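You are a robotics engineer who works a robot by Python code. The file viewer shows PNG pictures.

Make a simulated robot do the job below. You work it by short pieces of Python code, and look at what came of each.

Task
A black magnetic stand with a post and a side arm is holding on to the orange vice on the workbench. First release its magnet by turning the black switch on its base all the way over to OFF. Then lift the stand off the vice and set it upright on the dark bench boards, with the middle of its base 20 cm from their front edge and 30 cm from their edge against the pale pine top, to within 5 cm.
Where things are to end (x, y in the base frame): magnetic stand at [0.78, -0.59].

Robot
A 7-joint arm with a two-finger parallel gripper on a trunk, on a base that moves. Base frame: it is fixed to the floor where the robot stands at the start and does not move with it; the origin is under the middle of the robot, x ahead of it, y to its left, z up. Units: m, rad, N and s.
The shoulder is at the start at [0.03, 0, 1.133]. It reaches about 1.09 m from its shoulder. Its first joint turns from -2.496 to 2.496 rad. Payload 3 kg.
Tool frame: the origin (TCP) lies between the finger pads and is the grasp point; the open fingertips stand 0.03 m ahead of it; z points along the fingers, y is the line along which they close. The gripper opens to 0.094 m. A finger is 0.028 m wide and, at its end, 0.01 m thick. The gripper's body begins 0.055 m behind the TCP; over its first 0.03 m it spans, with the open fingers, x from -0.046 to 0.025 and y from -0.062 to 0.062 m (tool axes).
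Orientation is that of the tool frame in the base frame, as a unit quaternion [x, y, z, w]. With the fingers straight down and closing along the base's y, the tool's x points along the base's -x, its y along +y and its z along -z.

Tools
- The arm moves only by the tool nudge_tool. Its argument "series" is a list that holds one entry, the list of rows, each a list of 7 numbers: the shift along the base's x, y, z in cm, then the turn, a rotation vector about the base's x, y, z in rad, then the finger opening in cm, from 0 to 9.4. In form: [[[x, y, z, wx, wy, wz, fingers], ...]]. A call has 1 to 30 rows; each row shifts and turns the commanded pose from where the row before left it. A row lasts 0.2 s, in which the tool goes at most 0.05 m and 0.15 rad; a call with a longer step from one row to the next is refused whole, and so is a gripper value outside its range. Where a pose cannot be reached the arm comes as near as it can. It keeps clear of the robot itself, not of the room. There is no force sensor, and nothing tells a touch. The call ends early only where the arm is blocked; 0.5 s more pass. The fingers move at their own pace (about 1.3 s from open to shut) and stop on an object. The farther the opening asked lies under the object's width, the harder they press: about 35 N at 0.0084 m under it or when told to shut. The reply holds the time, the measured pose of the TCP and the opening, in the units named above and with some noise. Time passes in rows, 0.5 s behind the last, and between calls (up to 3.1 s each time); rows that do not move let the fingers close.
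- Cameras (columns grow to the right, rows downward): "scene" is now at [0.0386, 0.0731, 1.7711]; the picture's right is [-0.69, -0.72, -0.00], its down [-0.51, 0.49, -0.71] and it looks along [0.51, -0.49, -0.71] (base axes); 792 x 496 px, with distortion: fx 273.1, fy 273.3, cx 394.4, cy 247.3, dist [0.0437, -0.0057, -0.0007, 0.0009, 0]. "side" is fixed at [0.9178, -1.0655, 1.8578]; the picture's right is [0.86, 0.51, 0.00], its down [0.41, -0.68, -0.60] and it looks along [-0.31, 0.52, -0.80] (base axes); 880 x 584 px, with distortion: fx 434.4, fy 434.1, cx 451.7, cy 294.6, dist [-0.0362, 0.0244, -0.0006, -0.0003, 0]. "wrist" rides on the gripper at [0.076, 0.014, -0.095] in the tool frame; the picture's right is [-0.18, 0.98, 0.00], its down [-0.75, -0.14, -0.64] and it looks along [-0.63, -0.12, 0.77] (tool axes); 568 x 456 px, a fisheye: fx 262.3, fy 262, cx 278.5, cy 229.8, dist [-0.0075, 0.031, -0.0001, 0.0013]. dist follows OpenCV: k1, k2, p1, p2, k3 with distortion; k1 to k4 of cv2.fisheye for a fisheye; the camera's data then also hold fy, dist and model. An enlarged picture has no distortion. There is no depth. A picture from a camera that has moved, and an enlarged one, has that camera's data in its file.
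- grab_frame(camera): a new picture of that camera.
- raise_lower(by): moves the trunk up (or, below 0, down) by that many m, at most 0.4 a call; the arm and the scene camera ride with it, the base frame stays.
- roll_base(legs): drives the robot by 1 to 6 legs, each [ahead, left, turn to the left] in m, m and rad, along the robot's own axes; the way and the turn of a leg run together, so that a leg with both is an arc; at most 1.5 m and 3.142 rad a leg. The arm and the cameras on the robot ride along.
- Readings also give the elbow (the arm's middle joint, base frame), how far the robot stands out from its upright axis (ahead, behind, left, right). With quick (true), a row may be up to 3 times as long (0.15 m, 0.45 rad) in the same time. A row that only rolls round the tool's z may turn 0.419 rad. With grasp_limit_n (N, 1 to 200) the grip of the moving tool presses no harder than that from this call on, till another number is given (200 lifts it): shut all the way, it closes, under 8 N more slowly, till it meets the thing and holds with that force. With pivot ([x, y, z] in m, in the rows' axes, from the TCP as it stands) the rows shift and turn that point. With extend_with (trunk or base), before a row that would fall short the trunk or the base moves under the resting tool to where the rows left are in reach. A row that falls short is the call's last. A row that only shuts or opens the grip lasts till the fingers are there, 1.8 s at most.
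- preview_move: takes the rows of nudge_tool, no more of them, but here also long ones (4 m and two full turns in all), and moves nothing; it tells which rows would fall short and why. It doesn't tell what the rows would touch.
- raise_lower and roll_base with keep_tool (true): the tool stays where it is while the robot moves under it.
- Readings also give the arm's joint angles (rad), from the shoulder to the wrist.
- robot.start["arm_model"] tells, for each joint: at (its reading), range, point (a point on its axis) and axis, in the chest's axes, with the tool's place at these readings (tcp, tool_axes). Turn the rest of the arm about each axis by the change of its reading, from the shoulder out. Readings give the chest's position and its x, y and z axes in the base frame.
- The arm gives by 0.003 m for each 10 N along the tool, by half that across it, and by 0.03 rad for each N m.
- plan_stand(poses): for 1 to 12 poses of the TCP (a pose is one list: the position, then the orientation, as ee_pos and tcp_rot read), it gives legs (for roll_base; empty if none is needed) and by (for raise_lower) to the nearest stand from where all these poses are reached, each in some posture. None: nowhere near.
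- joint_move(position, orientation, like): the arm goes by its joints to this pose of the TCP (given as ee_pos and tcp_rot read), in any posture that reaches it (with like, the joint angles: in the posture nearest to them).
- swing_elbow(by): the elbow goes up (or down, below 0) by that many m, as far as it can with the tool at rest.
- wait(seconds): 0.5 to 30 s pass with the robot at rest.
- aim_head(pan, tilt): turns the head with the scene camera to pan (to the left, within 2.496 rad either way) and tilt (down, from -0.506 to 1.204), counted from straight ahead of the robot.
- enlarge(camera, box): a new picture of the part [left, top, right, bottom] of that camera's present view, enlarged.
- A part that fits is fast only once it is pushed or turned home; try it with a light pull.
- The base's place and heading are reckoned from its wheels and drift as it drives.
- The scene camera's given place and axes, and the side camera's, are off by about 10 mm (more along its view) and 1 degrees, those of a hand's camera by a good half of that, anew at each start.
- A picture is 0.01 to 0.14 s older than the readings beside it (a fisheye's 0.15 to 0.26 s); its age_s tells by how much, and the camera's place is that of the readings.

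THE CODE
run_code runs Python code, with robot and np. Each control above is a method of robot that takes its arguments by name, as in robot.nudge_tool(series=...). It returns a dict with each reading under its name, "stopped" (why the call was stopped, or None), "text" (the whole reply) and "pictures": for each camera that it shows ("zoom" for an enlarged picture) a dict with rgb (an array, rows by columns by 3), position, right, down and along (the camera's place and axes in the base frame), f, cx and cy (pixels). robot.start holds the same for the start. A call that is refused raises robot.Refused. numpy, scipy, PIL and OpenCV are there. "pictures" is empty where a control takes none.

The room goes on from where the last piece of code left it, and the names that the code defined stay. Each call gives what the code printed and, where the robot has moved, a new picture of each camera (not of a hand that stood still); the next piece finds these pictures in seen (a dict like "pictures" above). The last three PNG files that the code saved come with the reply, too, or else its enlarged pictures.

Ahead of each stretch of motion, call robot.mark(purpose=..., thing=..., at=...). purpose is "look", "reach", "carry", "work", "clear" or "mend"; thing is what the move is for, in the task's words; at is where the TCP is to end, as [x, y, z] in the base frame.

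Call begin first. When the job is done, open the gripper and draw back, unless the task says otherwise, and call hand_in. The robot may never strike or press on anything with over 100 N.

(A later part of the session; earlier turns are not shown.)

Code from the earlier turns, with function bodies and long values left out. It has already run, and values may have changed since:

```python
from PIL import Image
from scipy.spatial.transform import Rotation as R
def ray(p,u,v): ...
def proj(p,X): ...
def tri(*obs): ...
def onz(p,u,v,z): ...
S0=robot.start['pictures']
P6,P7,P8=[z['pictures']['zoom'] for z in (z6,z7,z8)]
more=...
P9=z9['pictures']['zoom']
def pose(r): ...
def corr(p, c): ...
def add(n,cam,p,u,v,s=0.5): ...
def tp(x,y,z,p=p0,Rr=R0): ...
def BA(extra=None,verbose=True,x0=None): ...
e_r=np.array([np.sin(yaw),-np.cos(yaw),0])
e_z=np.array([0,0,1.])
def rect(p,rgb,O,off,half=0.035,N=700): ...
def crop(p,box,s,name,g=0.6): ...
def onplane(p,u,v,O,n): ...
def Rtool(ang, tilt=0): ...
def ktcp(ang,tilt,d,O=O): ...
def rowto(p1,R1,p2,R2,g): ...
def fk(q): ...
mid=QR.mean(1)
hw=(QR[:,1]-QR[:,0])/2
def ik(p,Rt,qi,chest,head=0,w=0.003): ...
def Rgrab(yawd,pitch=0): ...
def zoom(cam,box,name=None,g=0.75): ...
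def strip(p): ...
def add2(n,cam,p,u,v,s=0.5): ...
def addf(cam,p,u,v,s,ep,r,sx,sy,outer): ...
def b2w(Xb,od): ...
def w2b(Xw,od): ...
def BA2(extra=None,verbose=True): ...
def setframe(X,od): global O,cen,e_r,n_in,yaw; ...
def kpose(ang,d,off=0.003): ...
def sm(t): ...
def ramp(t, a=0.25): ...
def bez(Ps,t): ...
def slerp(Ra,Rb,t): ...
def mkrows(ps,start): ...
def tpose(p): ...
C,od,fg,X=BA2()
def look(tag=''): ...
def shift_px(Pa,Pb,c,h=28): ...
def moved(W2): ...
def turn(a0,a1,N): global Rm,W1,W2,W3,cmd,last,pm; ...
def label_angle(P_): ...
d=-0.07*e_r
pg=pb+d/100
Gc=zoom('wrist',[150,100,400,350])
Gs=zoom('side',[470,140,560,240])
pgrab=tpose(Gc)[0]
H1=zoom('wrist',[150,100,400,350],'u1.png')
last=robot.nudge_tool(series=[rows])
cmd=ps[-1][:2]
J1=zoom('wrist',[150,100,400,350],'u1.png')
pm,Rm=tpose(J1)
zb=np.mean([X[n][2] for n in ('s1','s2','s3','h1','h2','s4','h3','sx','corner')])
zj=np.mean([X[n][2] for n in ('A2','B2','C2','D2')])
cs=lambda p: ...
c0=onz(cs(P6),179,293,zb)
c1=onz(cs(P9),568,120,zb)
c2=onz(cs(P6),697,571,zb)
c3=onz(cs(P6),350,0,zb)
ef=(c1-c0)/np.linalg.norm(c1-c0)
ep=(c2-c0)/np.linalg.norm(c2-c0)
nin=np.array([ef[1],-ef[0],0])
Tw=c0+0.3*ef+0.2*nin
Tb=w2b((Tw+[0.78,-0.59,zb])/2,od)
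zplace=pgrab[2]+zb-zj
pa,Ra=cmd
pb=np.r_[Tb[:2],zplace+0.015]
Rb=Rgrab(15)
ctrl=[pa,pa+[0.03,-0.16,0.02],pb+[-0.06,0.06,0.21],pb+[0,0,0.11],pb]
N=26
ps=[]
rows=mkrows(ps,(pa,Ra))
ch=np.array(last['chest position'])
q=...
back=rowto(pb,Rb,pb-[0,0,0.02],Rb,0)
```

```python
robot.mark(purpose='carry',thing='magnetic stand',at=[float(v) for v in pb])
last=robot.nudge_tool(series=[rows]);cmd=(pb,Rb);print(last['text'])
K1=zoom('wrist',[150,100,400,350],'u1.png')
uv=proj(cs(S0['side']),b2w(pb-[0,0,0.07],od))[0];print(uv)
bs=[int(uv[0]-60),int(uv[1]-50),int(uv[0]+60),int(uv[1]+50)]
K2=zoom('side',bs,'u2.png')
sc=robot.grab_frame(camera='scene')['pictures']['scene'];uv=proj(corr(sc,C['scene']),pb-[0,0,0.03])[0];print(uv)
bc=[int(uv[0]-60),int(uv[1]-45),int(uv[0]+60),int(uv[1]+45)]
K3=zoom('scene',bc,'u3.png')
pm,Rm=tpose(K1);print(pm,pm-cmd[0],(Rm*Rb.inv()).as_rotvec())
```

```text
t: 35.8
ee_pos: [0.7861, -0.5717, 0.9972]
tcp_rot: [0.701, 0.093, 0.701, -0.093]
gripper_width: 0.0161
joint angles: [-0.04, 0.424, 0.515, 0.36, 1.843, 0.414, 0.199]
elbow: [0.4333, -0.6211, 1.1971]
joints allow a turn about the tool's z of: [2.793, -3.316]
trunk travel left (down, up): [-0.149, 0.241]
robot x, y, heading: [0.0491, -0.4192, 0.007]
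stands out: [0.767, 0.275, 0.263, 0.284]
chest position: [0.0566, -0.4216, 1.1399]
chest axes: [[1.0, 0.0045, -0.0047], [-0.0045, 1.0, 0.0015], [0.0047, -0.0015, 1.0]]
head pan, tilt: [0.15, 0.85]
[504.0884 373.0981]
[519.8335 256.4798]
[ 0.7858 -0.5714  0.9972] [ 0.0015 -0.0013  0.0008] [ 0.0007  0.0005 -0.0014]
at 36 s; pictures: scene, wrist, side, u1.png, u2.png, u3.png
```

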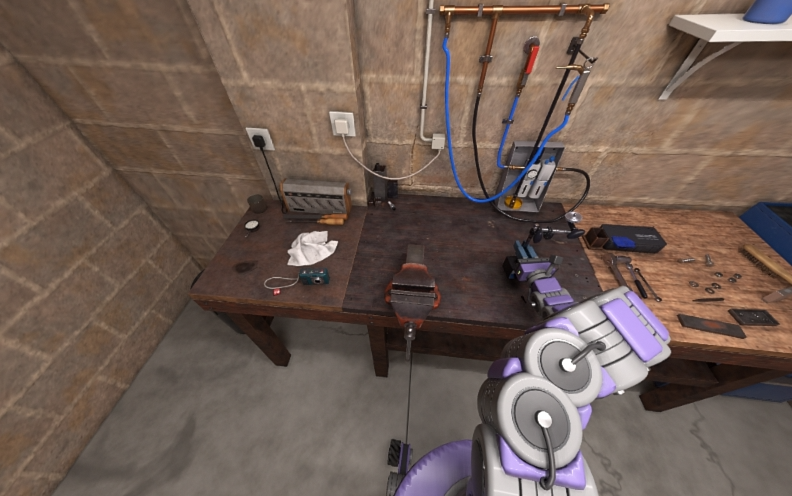

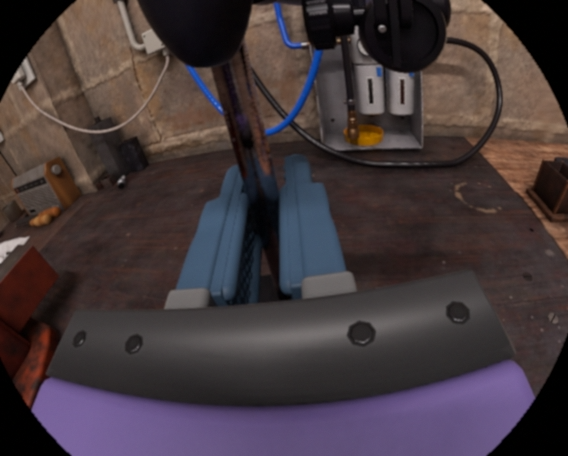

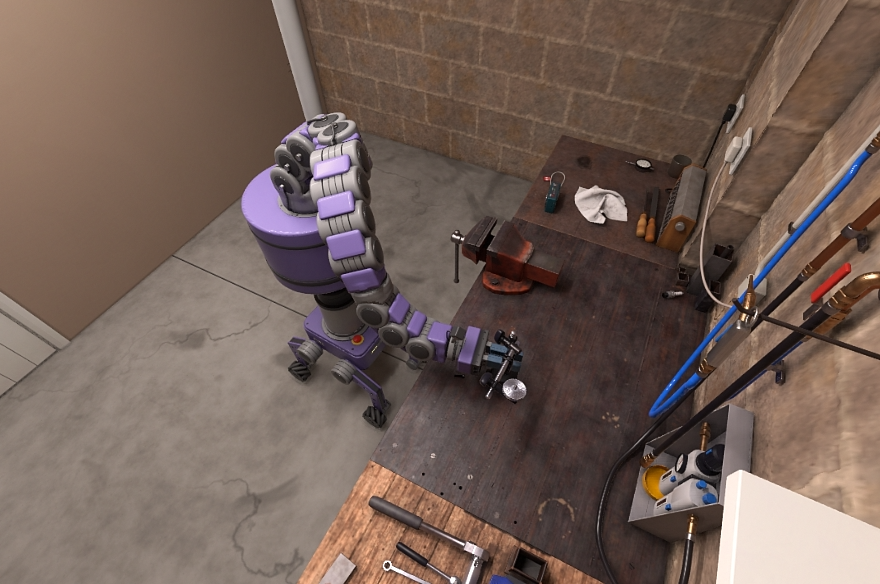

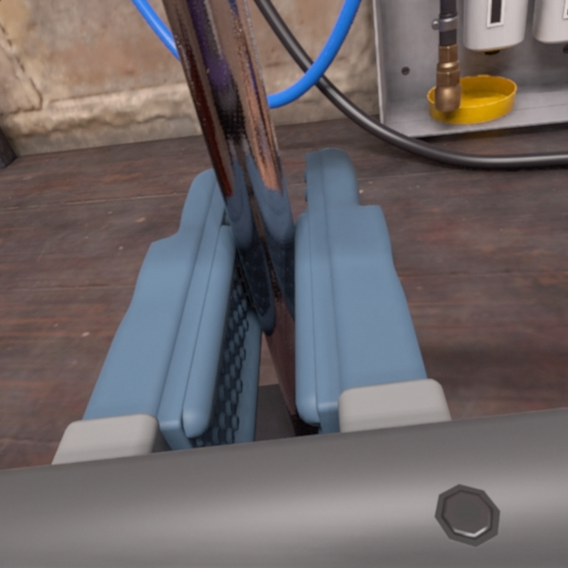

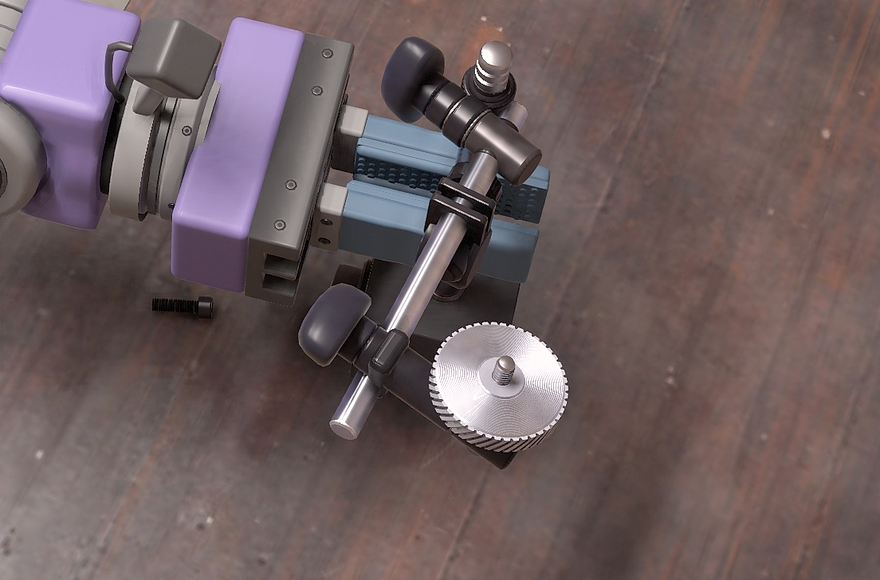

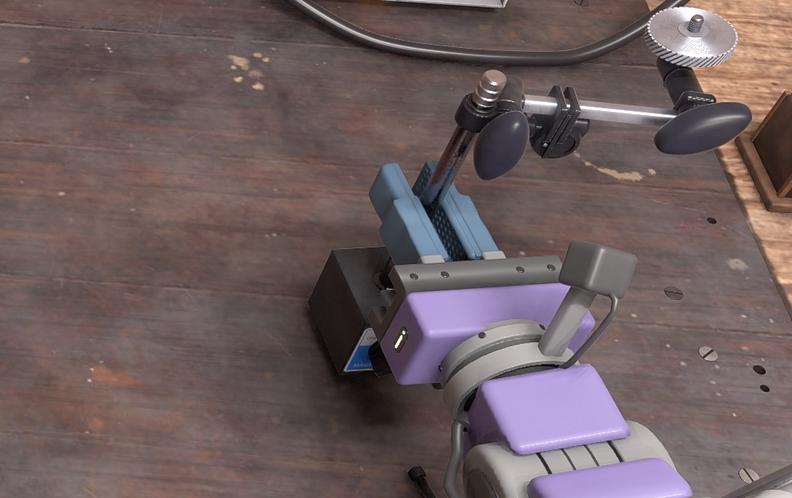

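```python
def cw(p):
    q=corr(p,C['scene']);Rz=R.from_euler('z',od[2]);q['position']=b2w(q['position'],od)
    for k in ('right','down','along'): q[k]=Rz.apply(q[k])
    return q
pt=tri((cs(K2),496,52),(cw(K3),493,78));stp=tri((cs(K2),506,363),(cw(K3),697,19));scr=tri((cs(K2),205,307),(cw(K3),417,475))
print(pt,stp,scr,X['screw'])
print('gap by post',pt[0][2]-(X['posttop'][2]-zj)-zb,'by wheel',stp[0][2]-(X['screwtop'][2]-zj)-zb)
for n,u,v in (('s4',674,293),('s3',708,354),('h2',712,220),('h3',759,370)): print(n,tri((cw(K3),u,v),(cs(P6),*more[n][0][1:])))
print('tcp world',b2w(pm,od))
```

```text
(array([ 0.7869, -0.5889,  1.1106]), [0.0003, 0.0003]) (array([ 0.8427, -0.7005,  1.1227]), [0.0001, 0.0001]) (array([ 0.6917, -0.6187,  0.866 ]), [0.0004, 0.0004]) [ 0.6915 -0.6187  0.8669]
gap by post 0.0154469439384608 by wheel 0.014131219740607381
s4 (array([ 0.8756, -0.8103,  0.8631]), [0.0004, 0.0004])
s3 (array([ 0.8246, -0.8205,  0.8635]), [0.0001, 0.0001])
h2 (array([ 0.9494, -0.8521,  0.8638]), [0.0003, 0.0003])
h3 (array([ 0.8176, -0.8509,  0.8626]), [0.0, 0.0])
tcp world [ 0.786  -0.5903  0.9972]
at 36 s; pictures: none, as the robot has not moved
```

```python
pa=cmd[0];N=6;ps=[(pa-[0,0,0.0165*(1-(1-i/N)**2)],Rb,0.0) for i in range(1,N+1)]
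rows=mkrows(ps,(pa,Rb))
robot.mark(purpose='carry',thing='magnetic stand',at=[float(v) for v in ps[-1][0]])
last=robot.nudge_tool(series=[rows]);cmd=ps[-1][:2];print(last['text'])
L1=zoom('wrist',[150,100,400,350],'u1.png');L2=zoom('side',bs,'u2.png');L3=zoom('scene',bc,'u3.png')
pm2,Rm2=tpose(L1);print(pm2,pm2-pm,(Rm2*Rb.inv()).as_rotvec())
a=shift_px(K2,L2,(496,62),22);b=shift_px(K3,L3,(490,90),18);print(a,b)
print(tri((cs(L2),496+a[0],52+a[1]),(cw(L3),493+b[0],78+b[1]))[0]-pt[0])
print('in hand',shift_px(K1,L1,(275,400),18))
```

```text
6 rows; max step 0.5 0.0
t: 37.2
ee_pos: [0.7839, -0.5716, 0.9803]
tcp_rot: [0.701, 0.093, 0.701, -0.091]
gripper_width: 0.0161
joint angles: [-0.024, 0.442, 0.489, 0.358, 1.888, 0.429, 0.192]
elbow: [0.4399, -0.6201, 1.1826]
joints allow a turn about the tool's z of: [2.793, -3.316]
trunk travel left (down, up): [-0.149, 0.241]
robot x, y, heading: [0.0491, -0.4192, 0.007]
stands out: [0.766, 0.275, 0.263, 0.282]
chest position: [0.0569, -0.4209, 1.1406]
chest axes: [[1.0, 0.0045, -0.0047], [-0.0045, 1.0, 0.0015], [0.0047, -0.0014, 1.0]]
head pan, tilt: [0.15, 0.85]
[ 0.784  -0.5731  0.9808] [-0.0018 -0.0017 -0.0164] [-0.0011 -0.     -0.0001]
[-7.27 22.35  0.95] [-11.32  22.96   0.95]
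[-0.0009  0.0001 -0.0158]
in hand [-0.01 -0.1   0.98]
at 37 s; pictures: scene, wrist, side, u1.png, u2.png, u3.png
```

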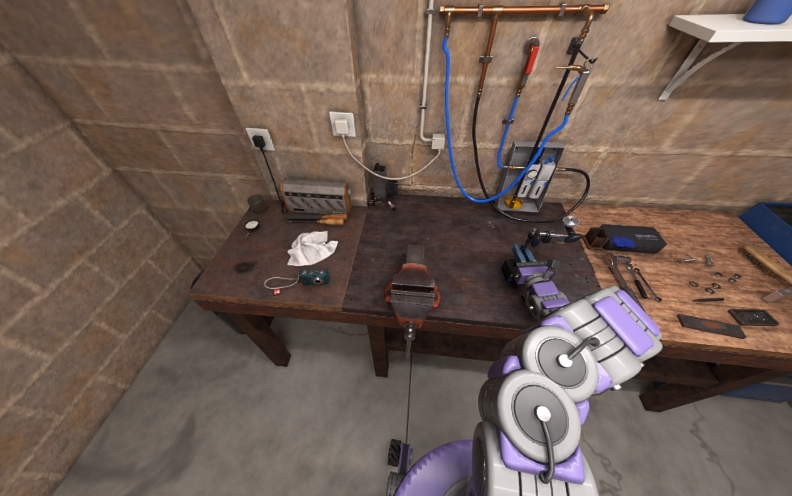

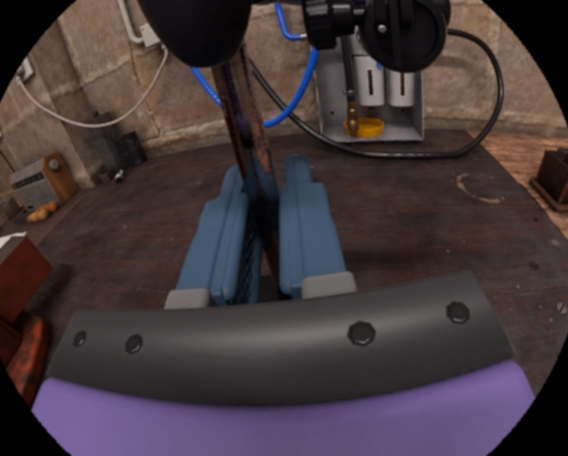

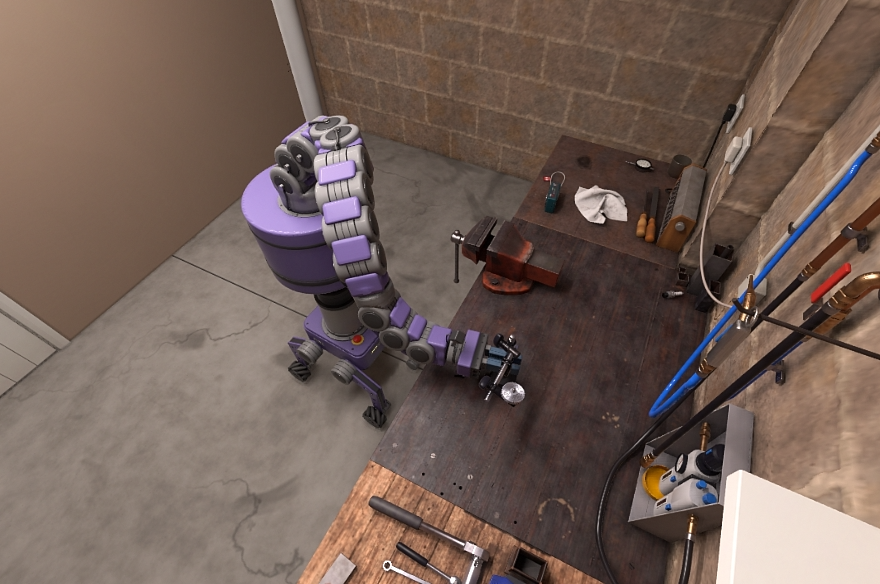

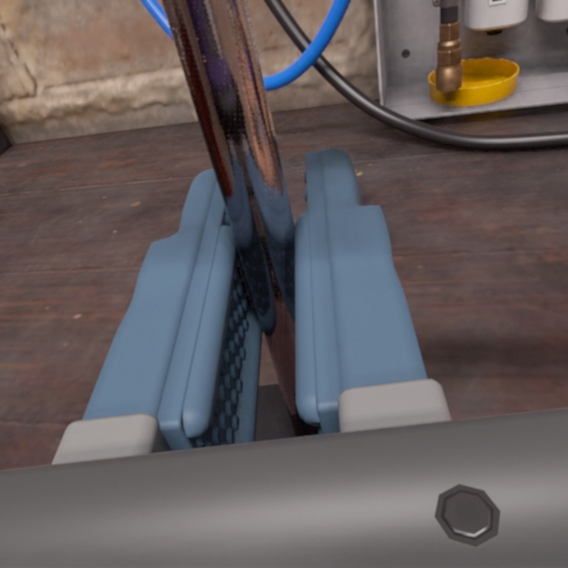

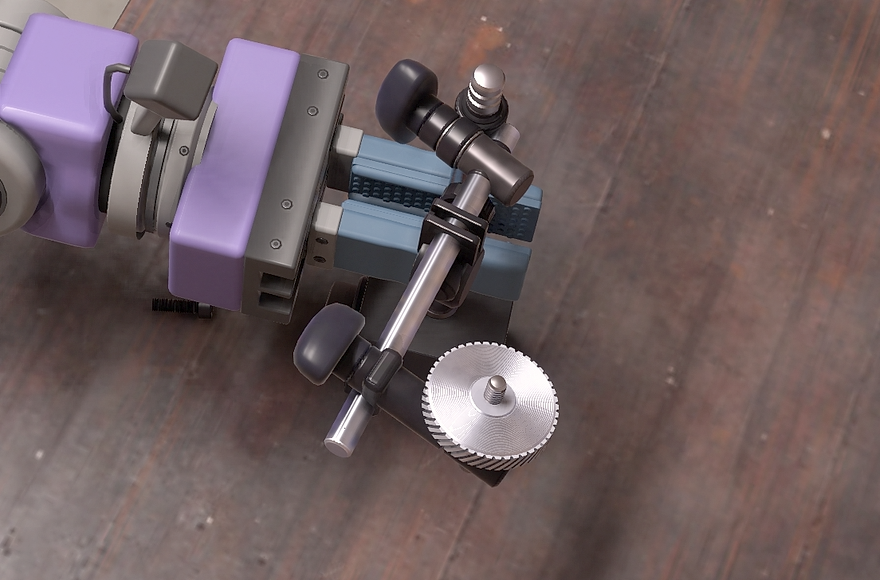

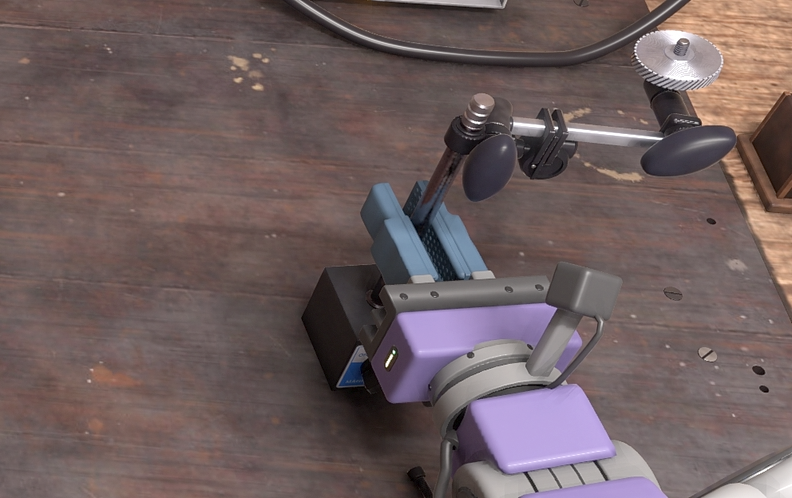

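```python
pa=cmd[0]-[0,0,0.0015]
robot.mark(purpose='carry',thing='magnetic stand',at=[float(v) for v in pa])
last=robot.nudge_tool(series=[[[0,0,-0.15,0,0,0,0.0]]]);cmd=(pa,Rb);print(last['ee_pos'],last['chest axes'][0])
M2=zoom('side',bs);a=shift_px(L2,M2,(489,84),22);print('post top shift',a,'hand shift',shift_px(L2,M2,(286,204),22))
if a[1]<1.6:
    robot.mark(purpose='clear',thing='magnetic stand',at=[float(v) for v in pa])
    last=robot.nudge_tool(series=[[[0,0,0,0,0,0,5.0]]]);print(last['text'])
N1=zoom('wrist',[150,100,400,350],'u1.png');N2=zoom('side',bs,'u2.png');N3=zoom('scene',bc,'u3.png')
print(shift_px(L2,N2,(489,84),22))
```

```text
[0.7839, -0.5714, 0.9803] [1.0, 0.0044, -0.0044]
post top shift [-0.17 -0.65  0.96] hand shift [ 25.9  -93.86   0.97]
t: 39.0
ee_pos: [0.7857, -0.5714, 0.9796]
tcp_rot: [0.701, 0.094, 0.701, -0.092]
gripper_width: 0.0504
joint angles: [-0.031, 0.445, 0.485, 0.353, 1.901, 0.429, 0.202]
elbow: [0.4424, -0.6174, 1.1805]
joints allow a turn about the tool's z of: [2.793, -3.316]
trunk travel left (down, up): [-0.149, 0.241]
robot x, y, heading: [0.0491, -0.4193, 0.007]
stands out: [0.771, 0.276, 0.263, 0.279]
chest position: [0.0553, -0.4209, 1.1406]
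chest axes: [[1.0, 0.0045, -0.0029], [-0.0045, 1.0, 0.0008], [0.0029, -0.0008, 1.0]]
head pan, tilt: [0.15, 0.85]
[-3.3  -1.85  0.94]
at 39 s; pictures: scene, wrist, side, u1.png, u2.png, u3.png
```

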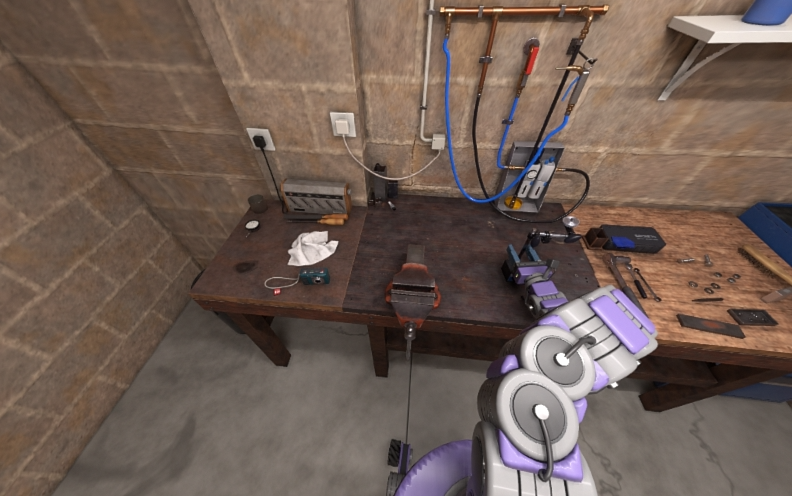

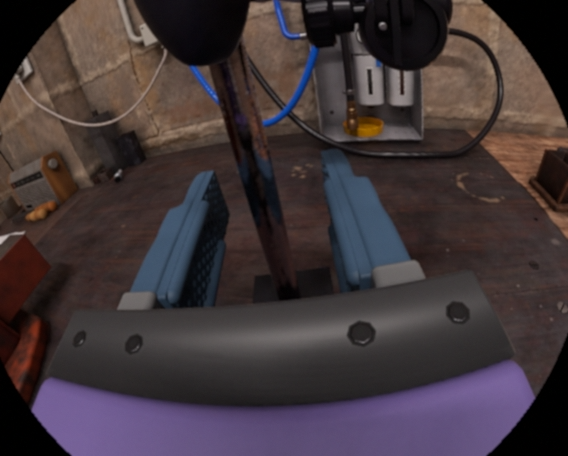

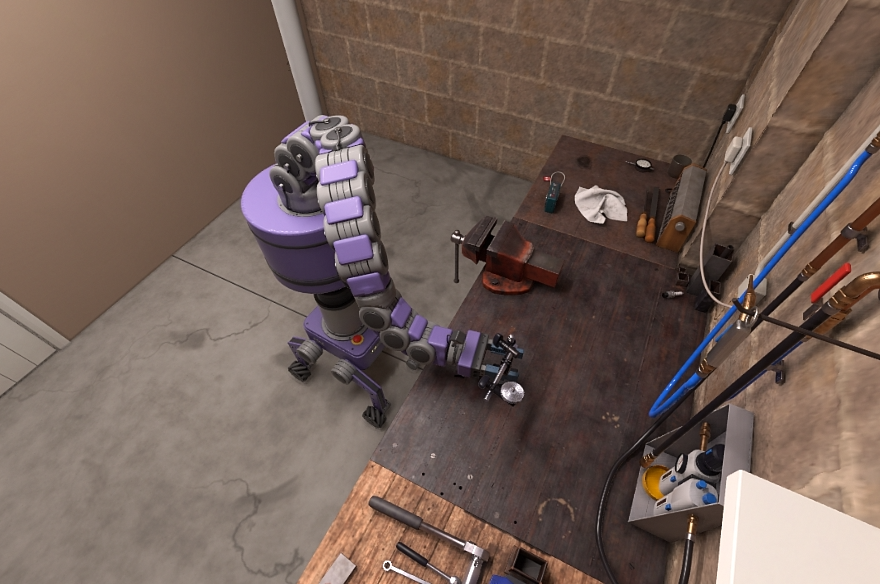

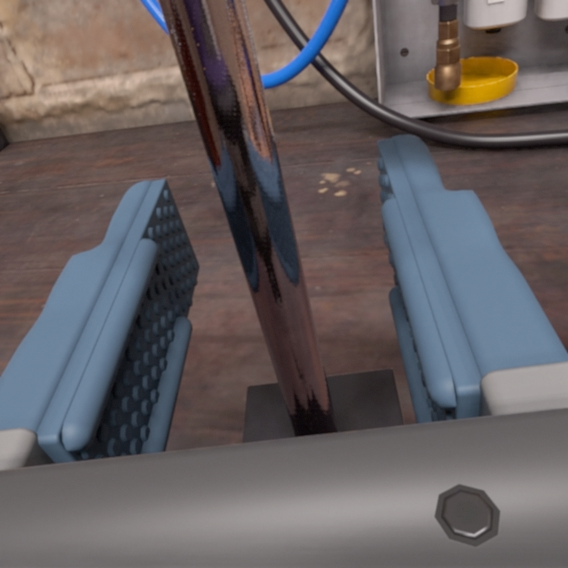

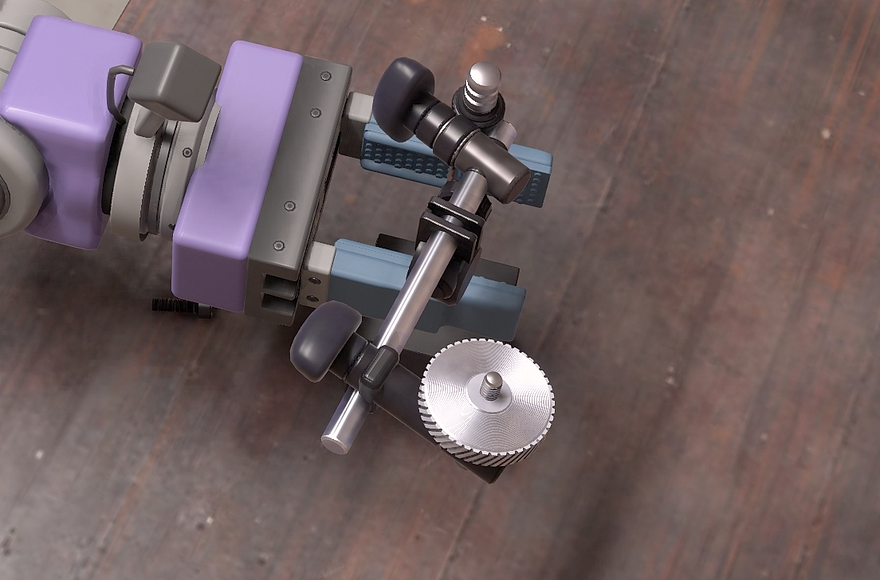

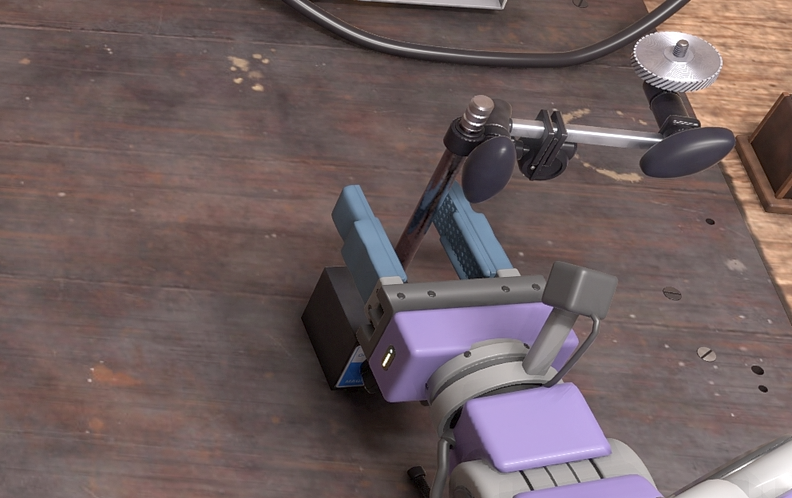

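```python
pa=cmd[0];zt=Rb.apply([0,0,1]);pe=pa-0.15*zt+[0,0,0.03]
ctrl=[pa,pa-0.07*zt,pa-0.11*zt,pe];N=9
ps=[(bez(ctrl,ramp(i/N,0.3)),Rb,5.0+4.4*sm((i/N-0.4)/0.5)) for i in range(1,N+1)]
rows=mkrows(ps,(pa,Rb))
pv=robot.preview_move(series=[rows])['text'];print(pv)
if 'every row' in pv:
    robot.mark(purpose='clear',thing='magnetic stand',at=[float(v) for v in pe])
    last=robot.nudge_tool(series=[rows]);print(last['text'])
wf=robot.grab_frame(camera='wrist')['pictures']['wrist']
uv=proj(corr(wf,C['wrist']),np.r_[pa[:2]-0.03*zt[:2],zb+0.028])[0];print(uv)
E1=zoom('wrist',[int(uv[0]-55),int(uv[1]-55),int(uv[0]+55),int(uv[1]+55)],'u1.png');E2=zoom('side',bs,'u2.png');E3=zoom('scene',bc,'u3.png')
print(shift_px(N2,E2,(485,82),22))
```

```text
9 rows; max step 2.59 0.0
every row is in reach
t: 41.1
ee_pos: [0.6405, -0.6094, 1.0101]
tcp_rot: [0.702, 0.091, 0.7, -0.089]
gripper_width: 0.0939
joint angles: [0.457, 0.37, 0.532, 0.503, 1.492, 0.384, -0.155]
elbow: [0.2992, -0.7239, 1.2003]
joints allow a turn about the tool's z of: [3.142, -2.793]
trunk travel left (down, up): [-0.14, 0.25]
robot x, y, heading: [0.0491, -0.4192, 0.007]
stands out: [0.631, 0.276, 0.263, 0.372]
chest position: [0.0539, -0.4208, 1.1346]
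chest axes: [[1.0, 0.0045, -0.0019], [-0.0045, 1.0, 0.0017], [0.0019, -0.0017, 1.0]]
head pan, tilt: [0.15, 0.85]
[293.3135 237.9845]
[ 0.   -0.01  1.  ]
at 41 s; pictures: scene, wrist, side, u1.png, u2.png, u3.png
```

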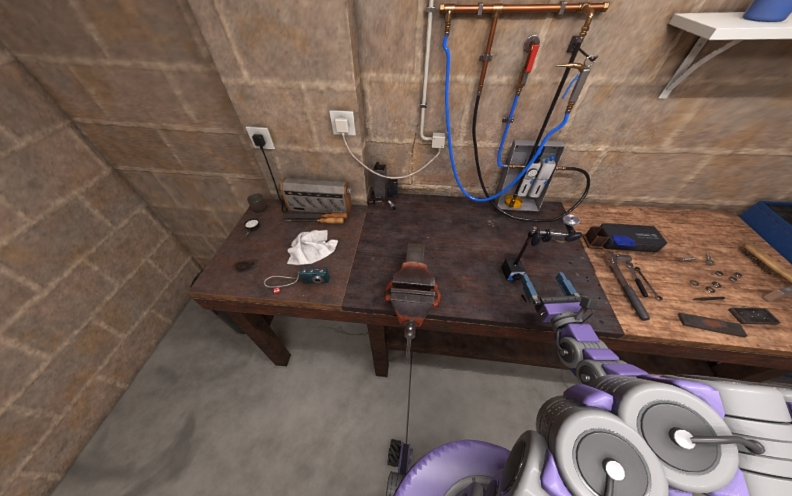

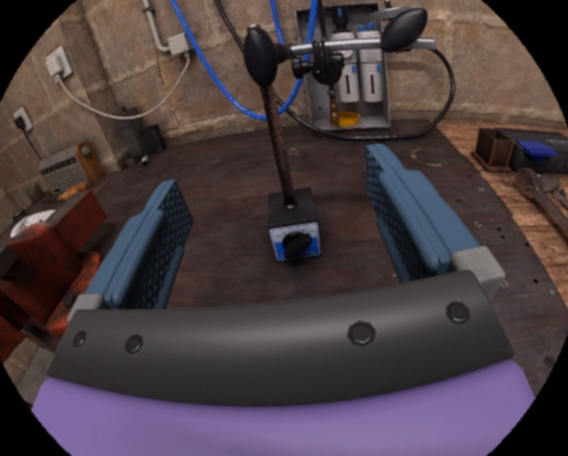

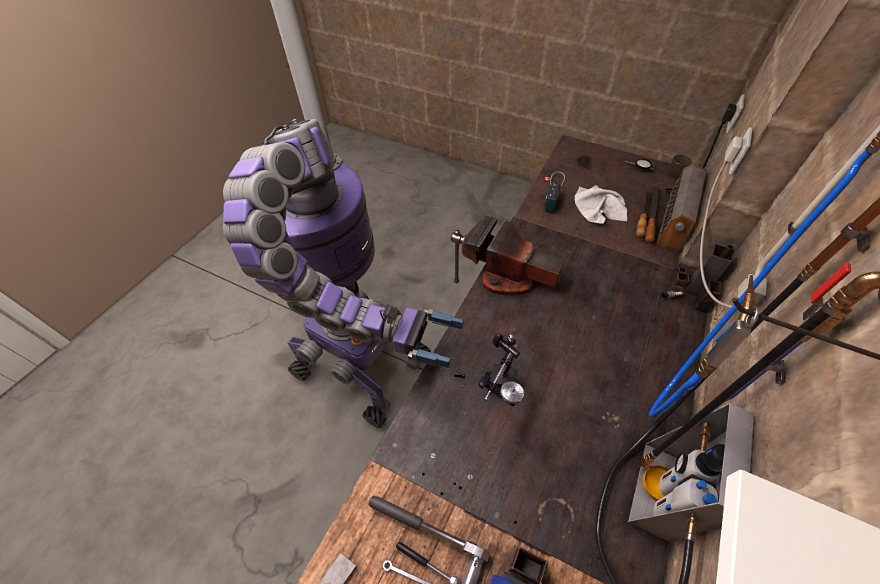

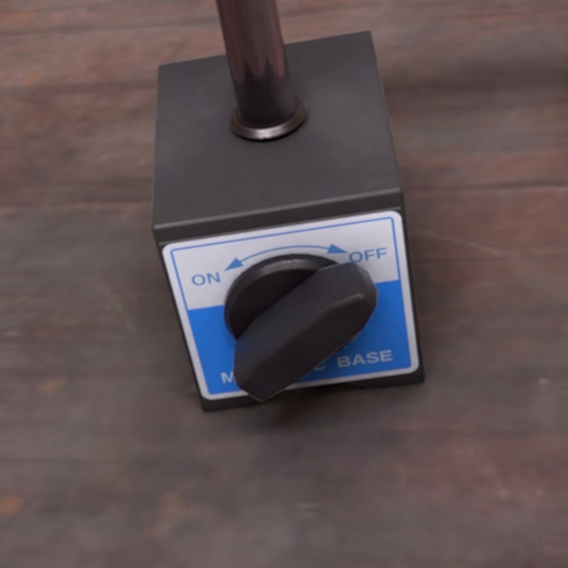

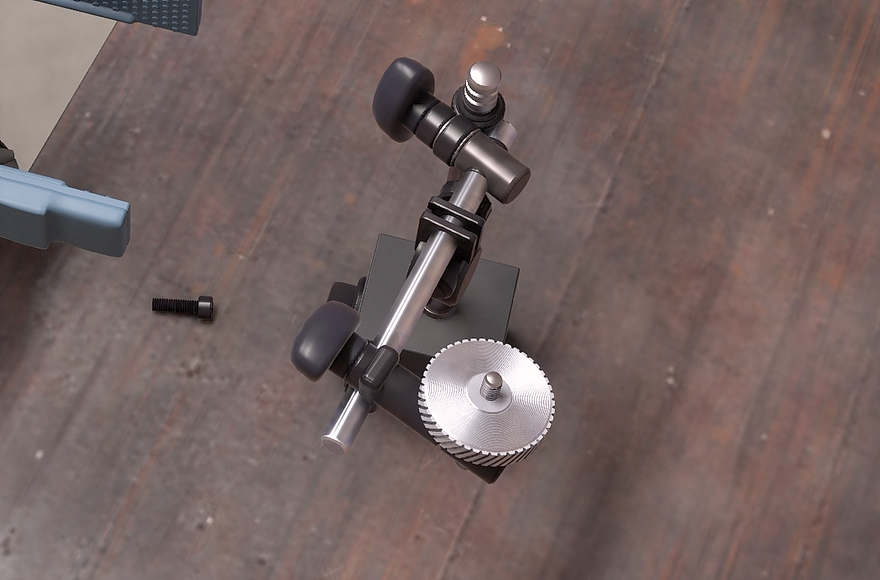

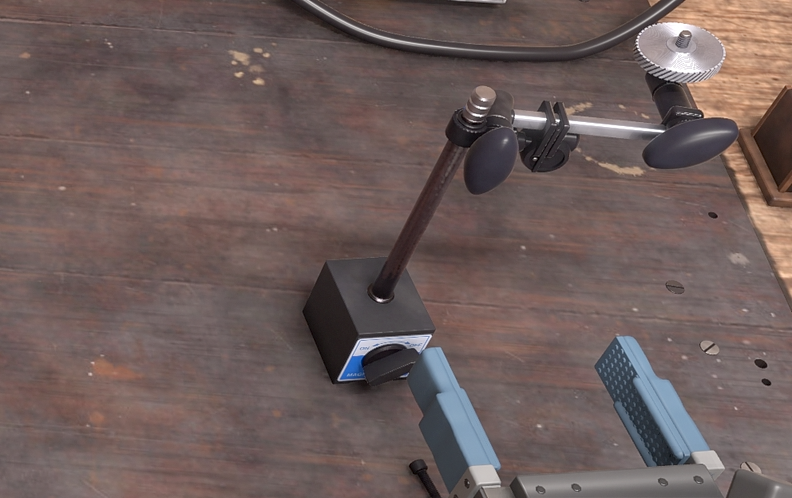

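```python
A_=tri((cs(E2),379,234),(cw(E3),360,334));D_=tri((cs(E2),520,268),(cw(E3),326,261));foot=tri((cs(E2),440,303),(cw(E3),382,292));top=tri((cs(E2),485,73),(cw(E3),484,94))
print(A_,D_,foot,top)
c=foot[0];print('from front edge',(c-c0)@nin,'from pine edge',(c-c0)@ef,'off given point',np.linalg.norm(c[:2]-[0.78,-0.59]))
cE=corr(E1,C['wrist']);zt_=zb+0.0535
a_,b_=onz(cE,153,228,zt_),onz(cE,402,191,zt_);e_r=(b_-a_)/np.linalg.norm(b_-a_);n_in=np.cross(e_z,e_r)
Image.fromarray(rect(cE,E1['rgb'],(a_+b_)/2-[0,0,0.0268],0.016)).save('r.png')
```

```text
(array([ 0.7497, -0.5739,  0.9167]), [0.0001, 0.0001]) (array([ 0.8075, -0.5578,  0.9163]), [0.0002, 0.0002]) (array([ 0.7862, -0.5902,  0.9178]), [0.0003, 0.0003]) (array([ 0.7844, -0.5889,  1.0944]), [0.0001, 0.0001])
from front edge 0.19703823963027775 from pine edge 0.2979378138463973 off given point 0.0061772679948694864
at 41 s; pictures: r.png
```

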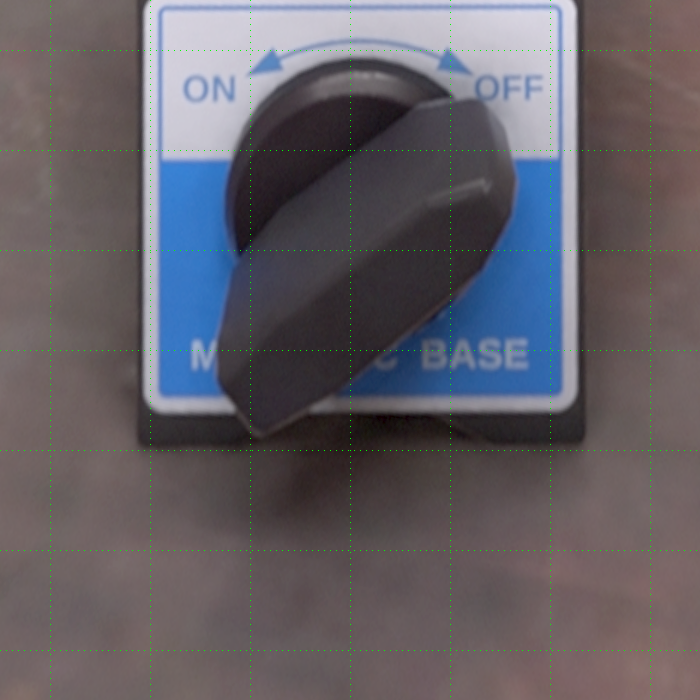

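Request:
hand_in()

```text
Handed in.
```

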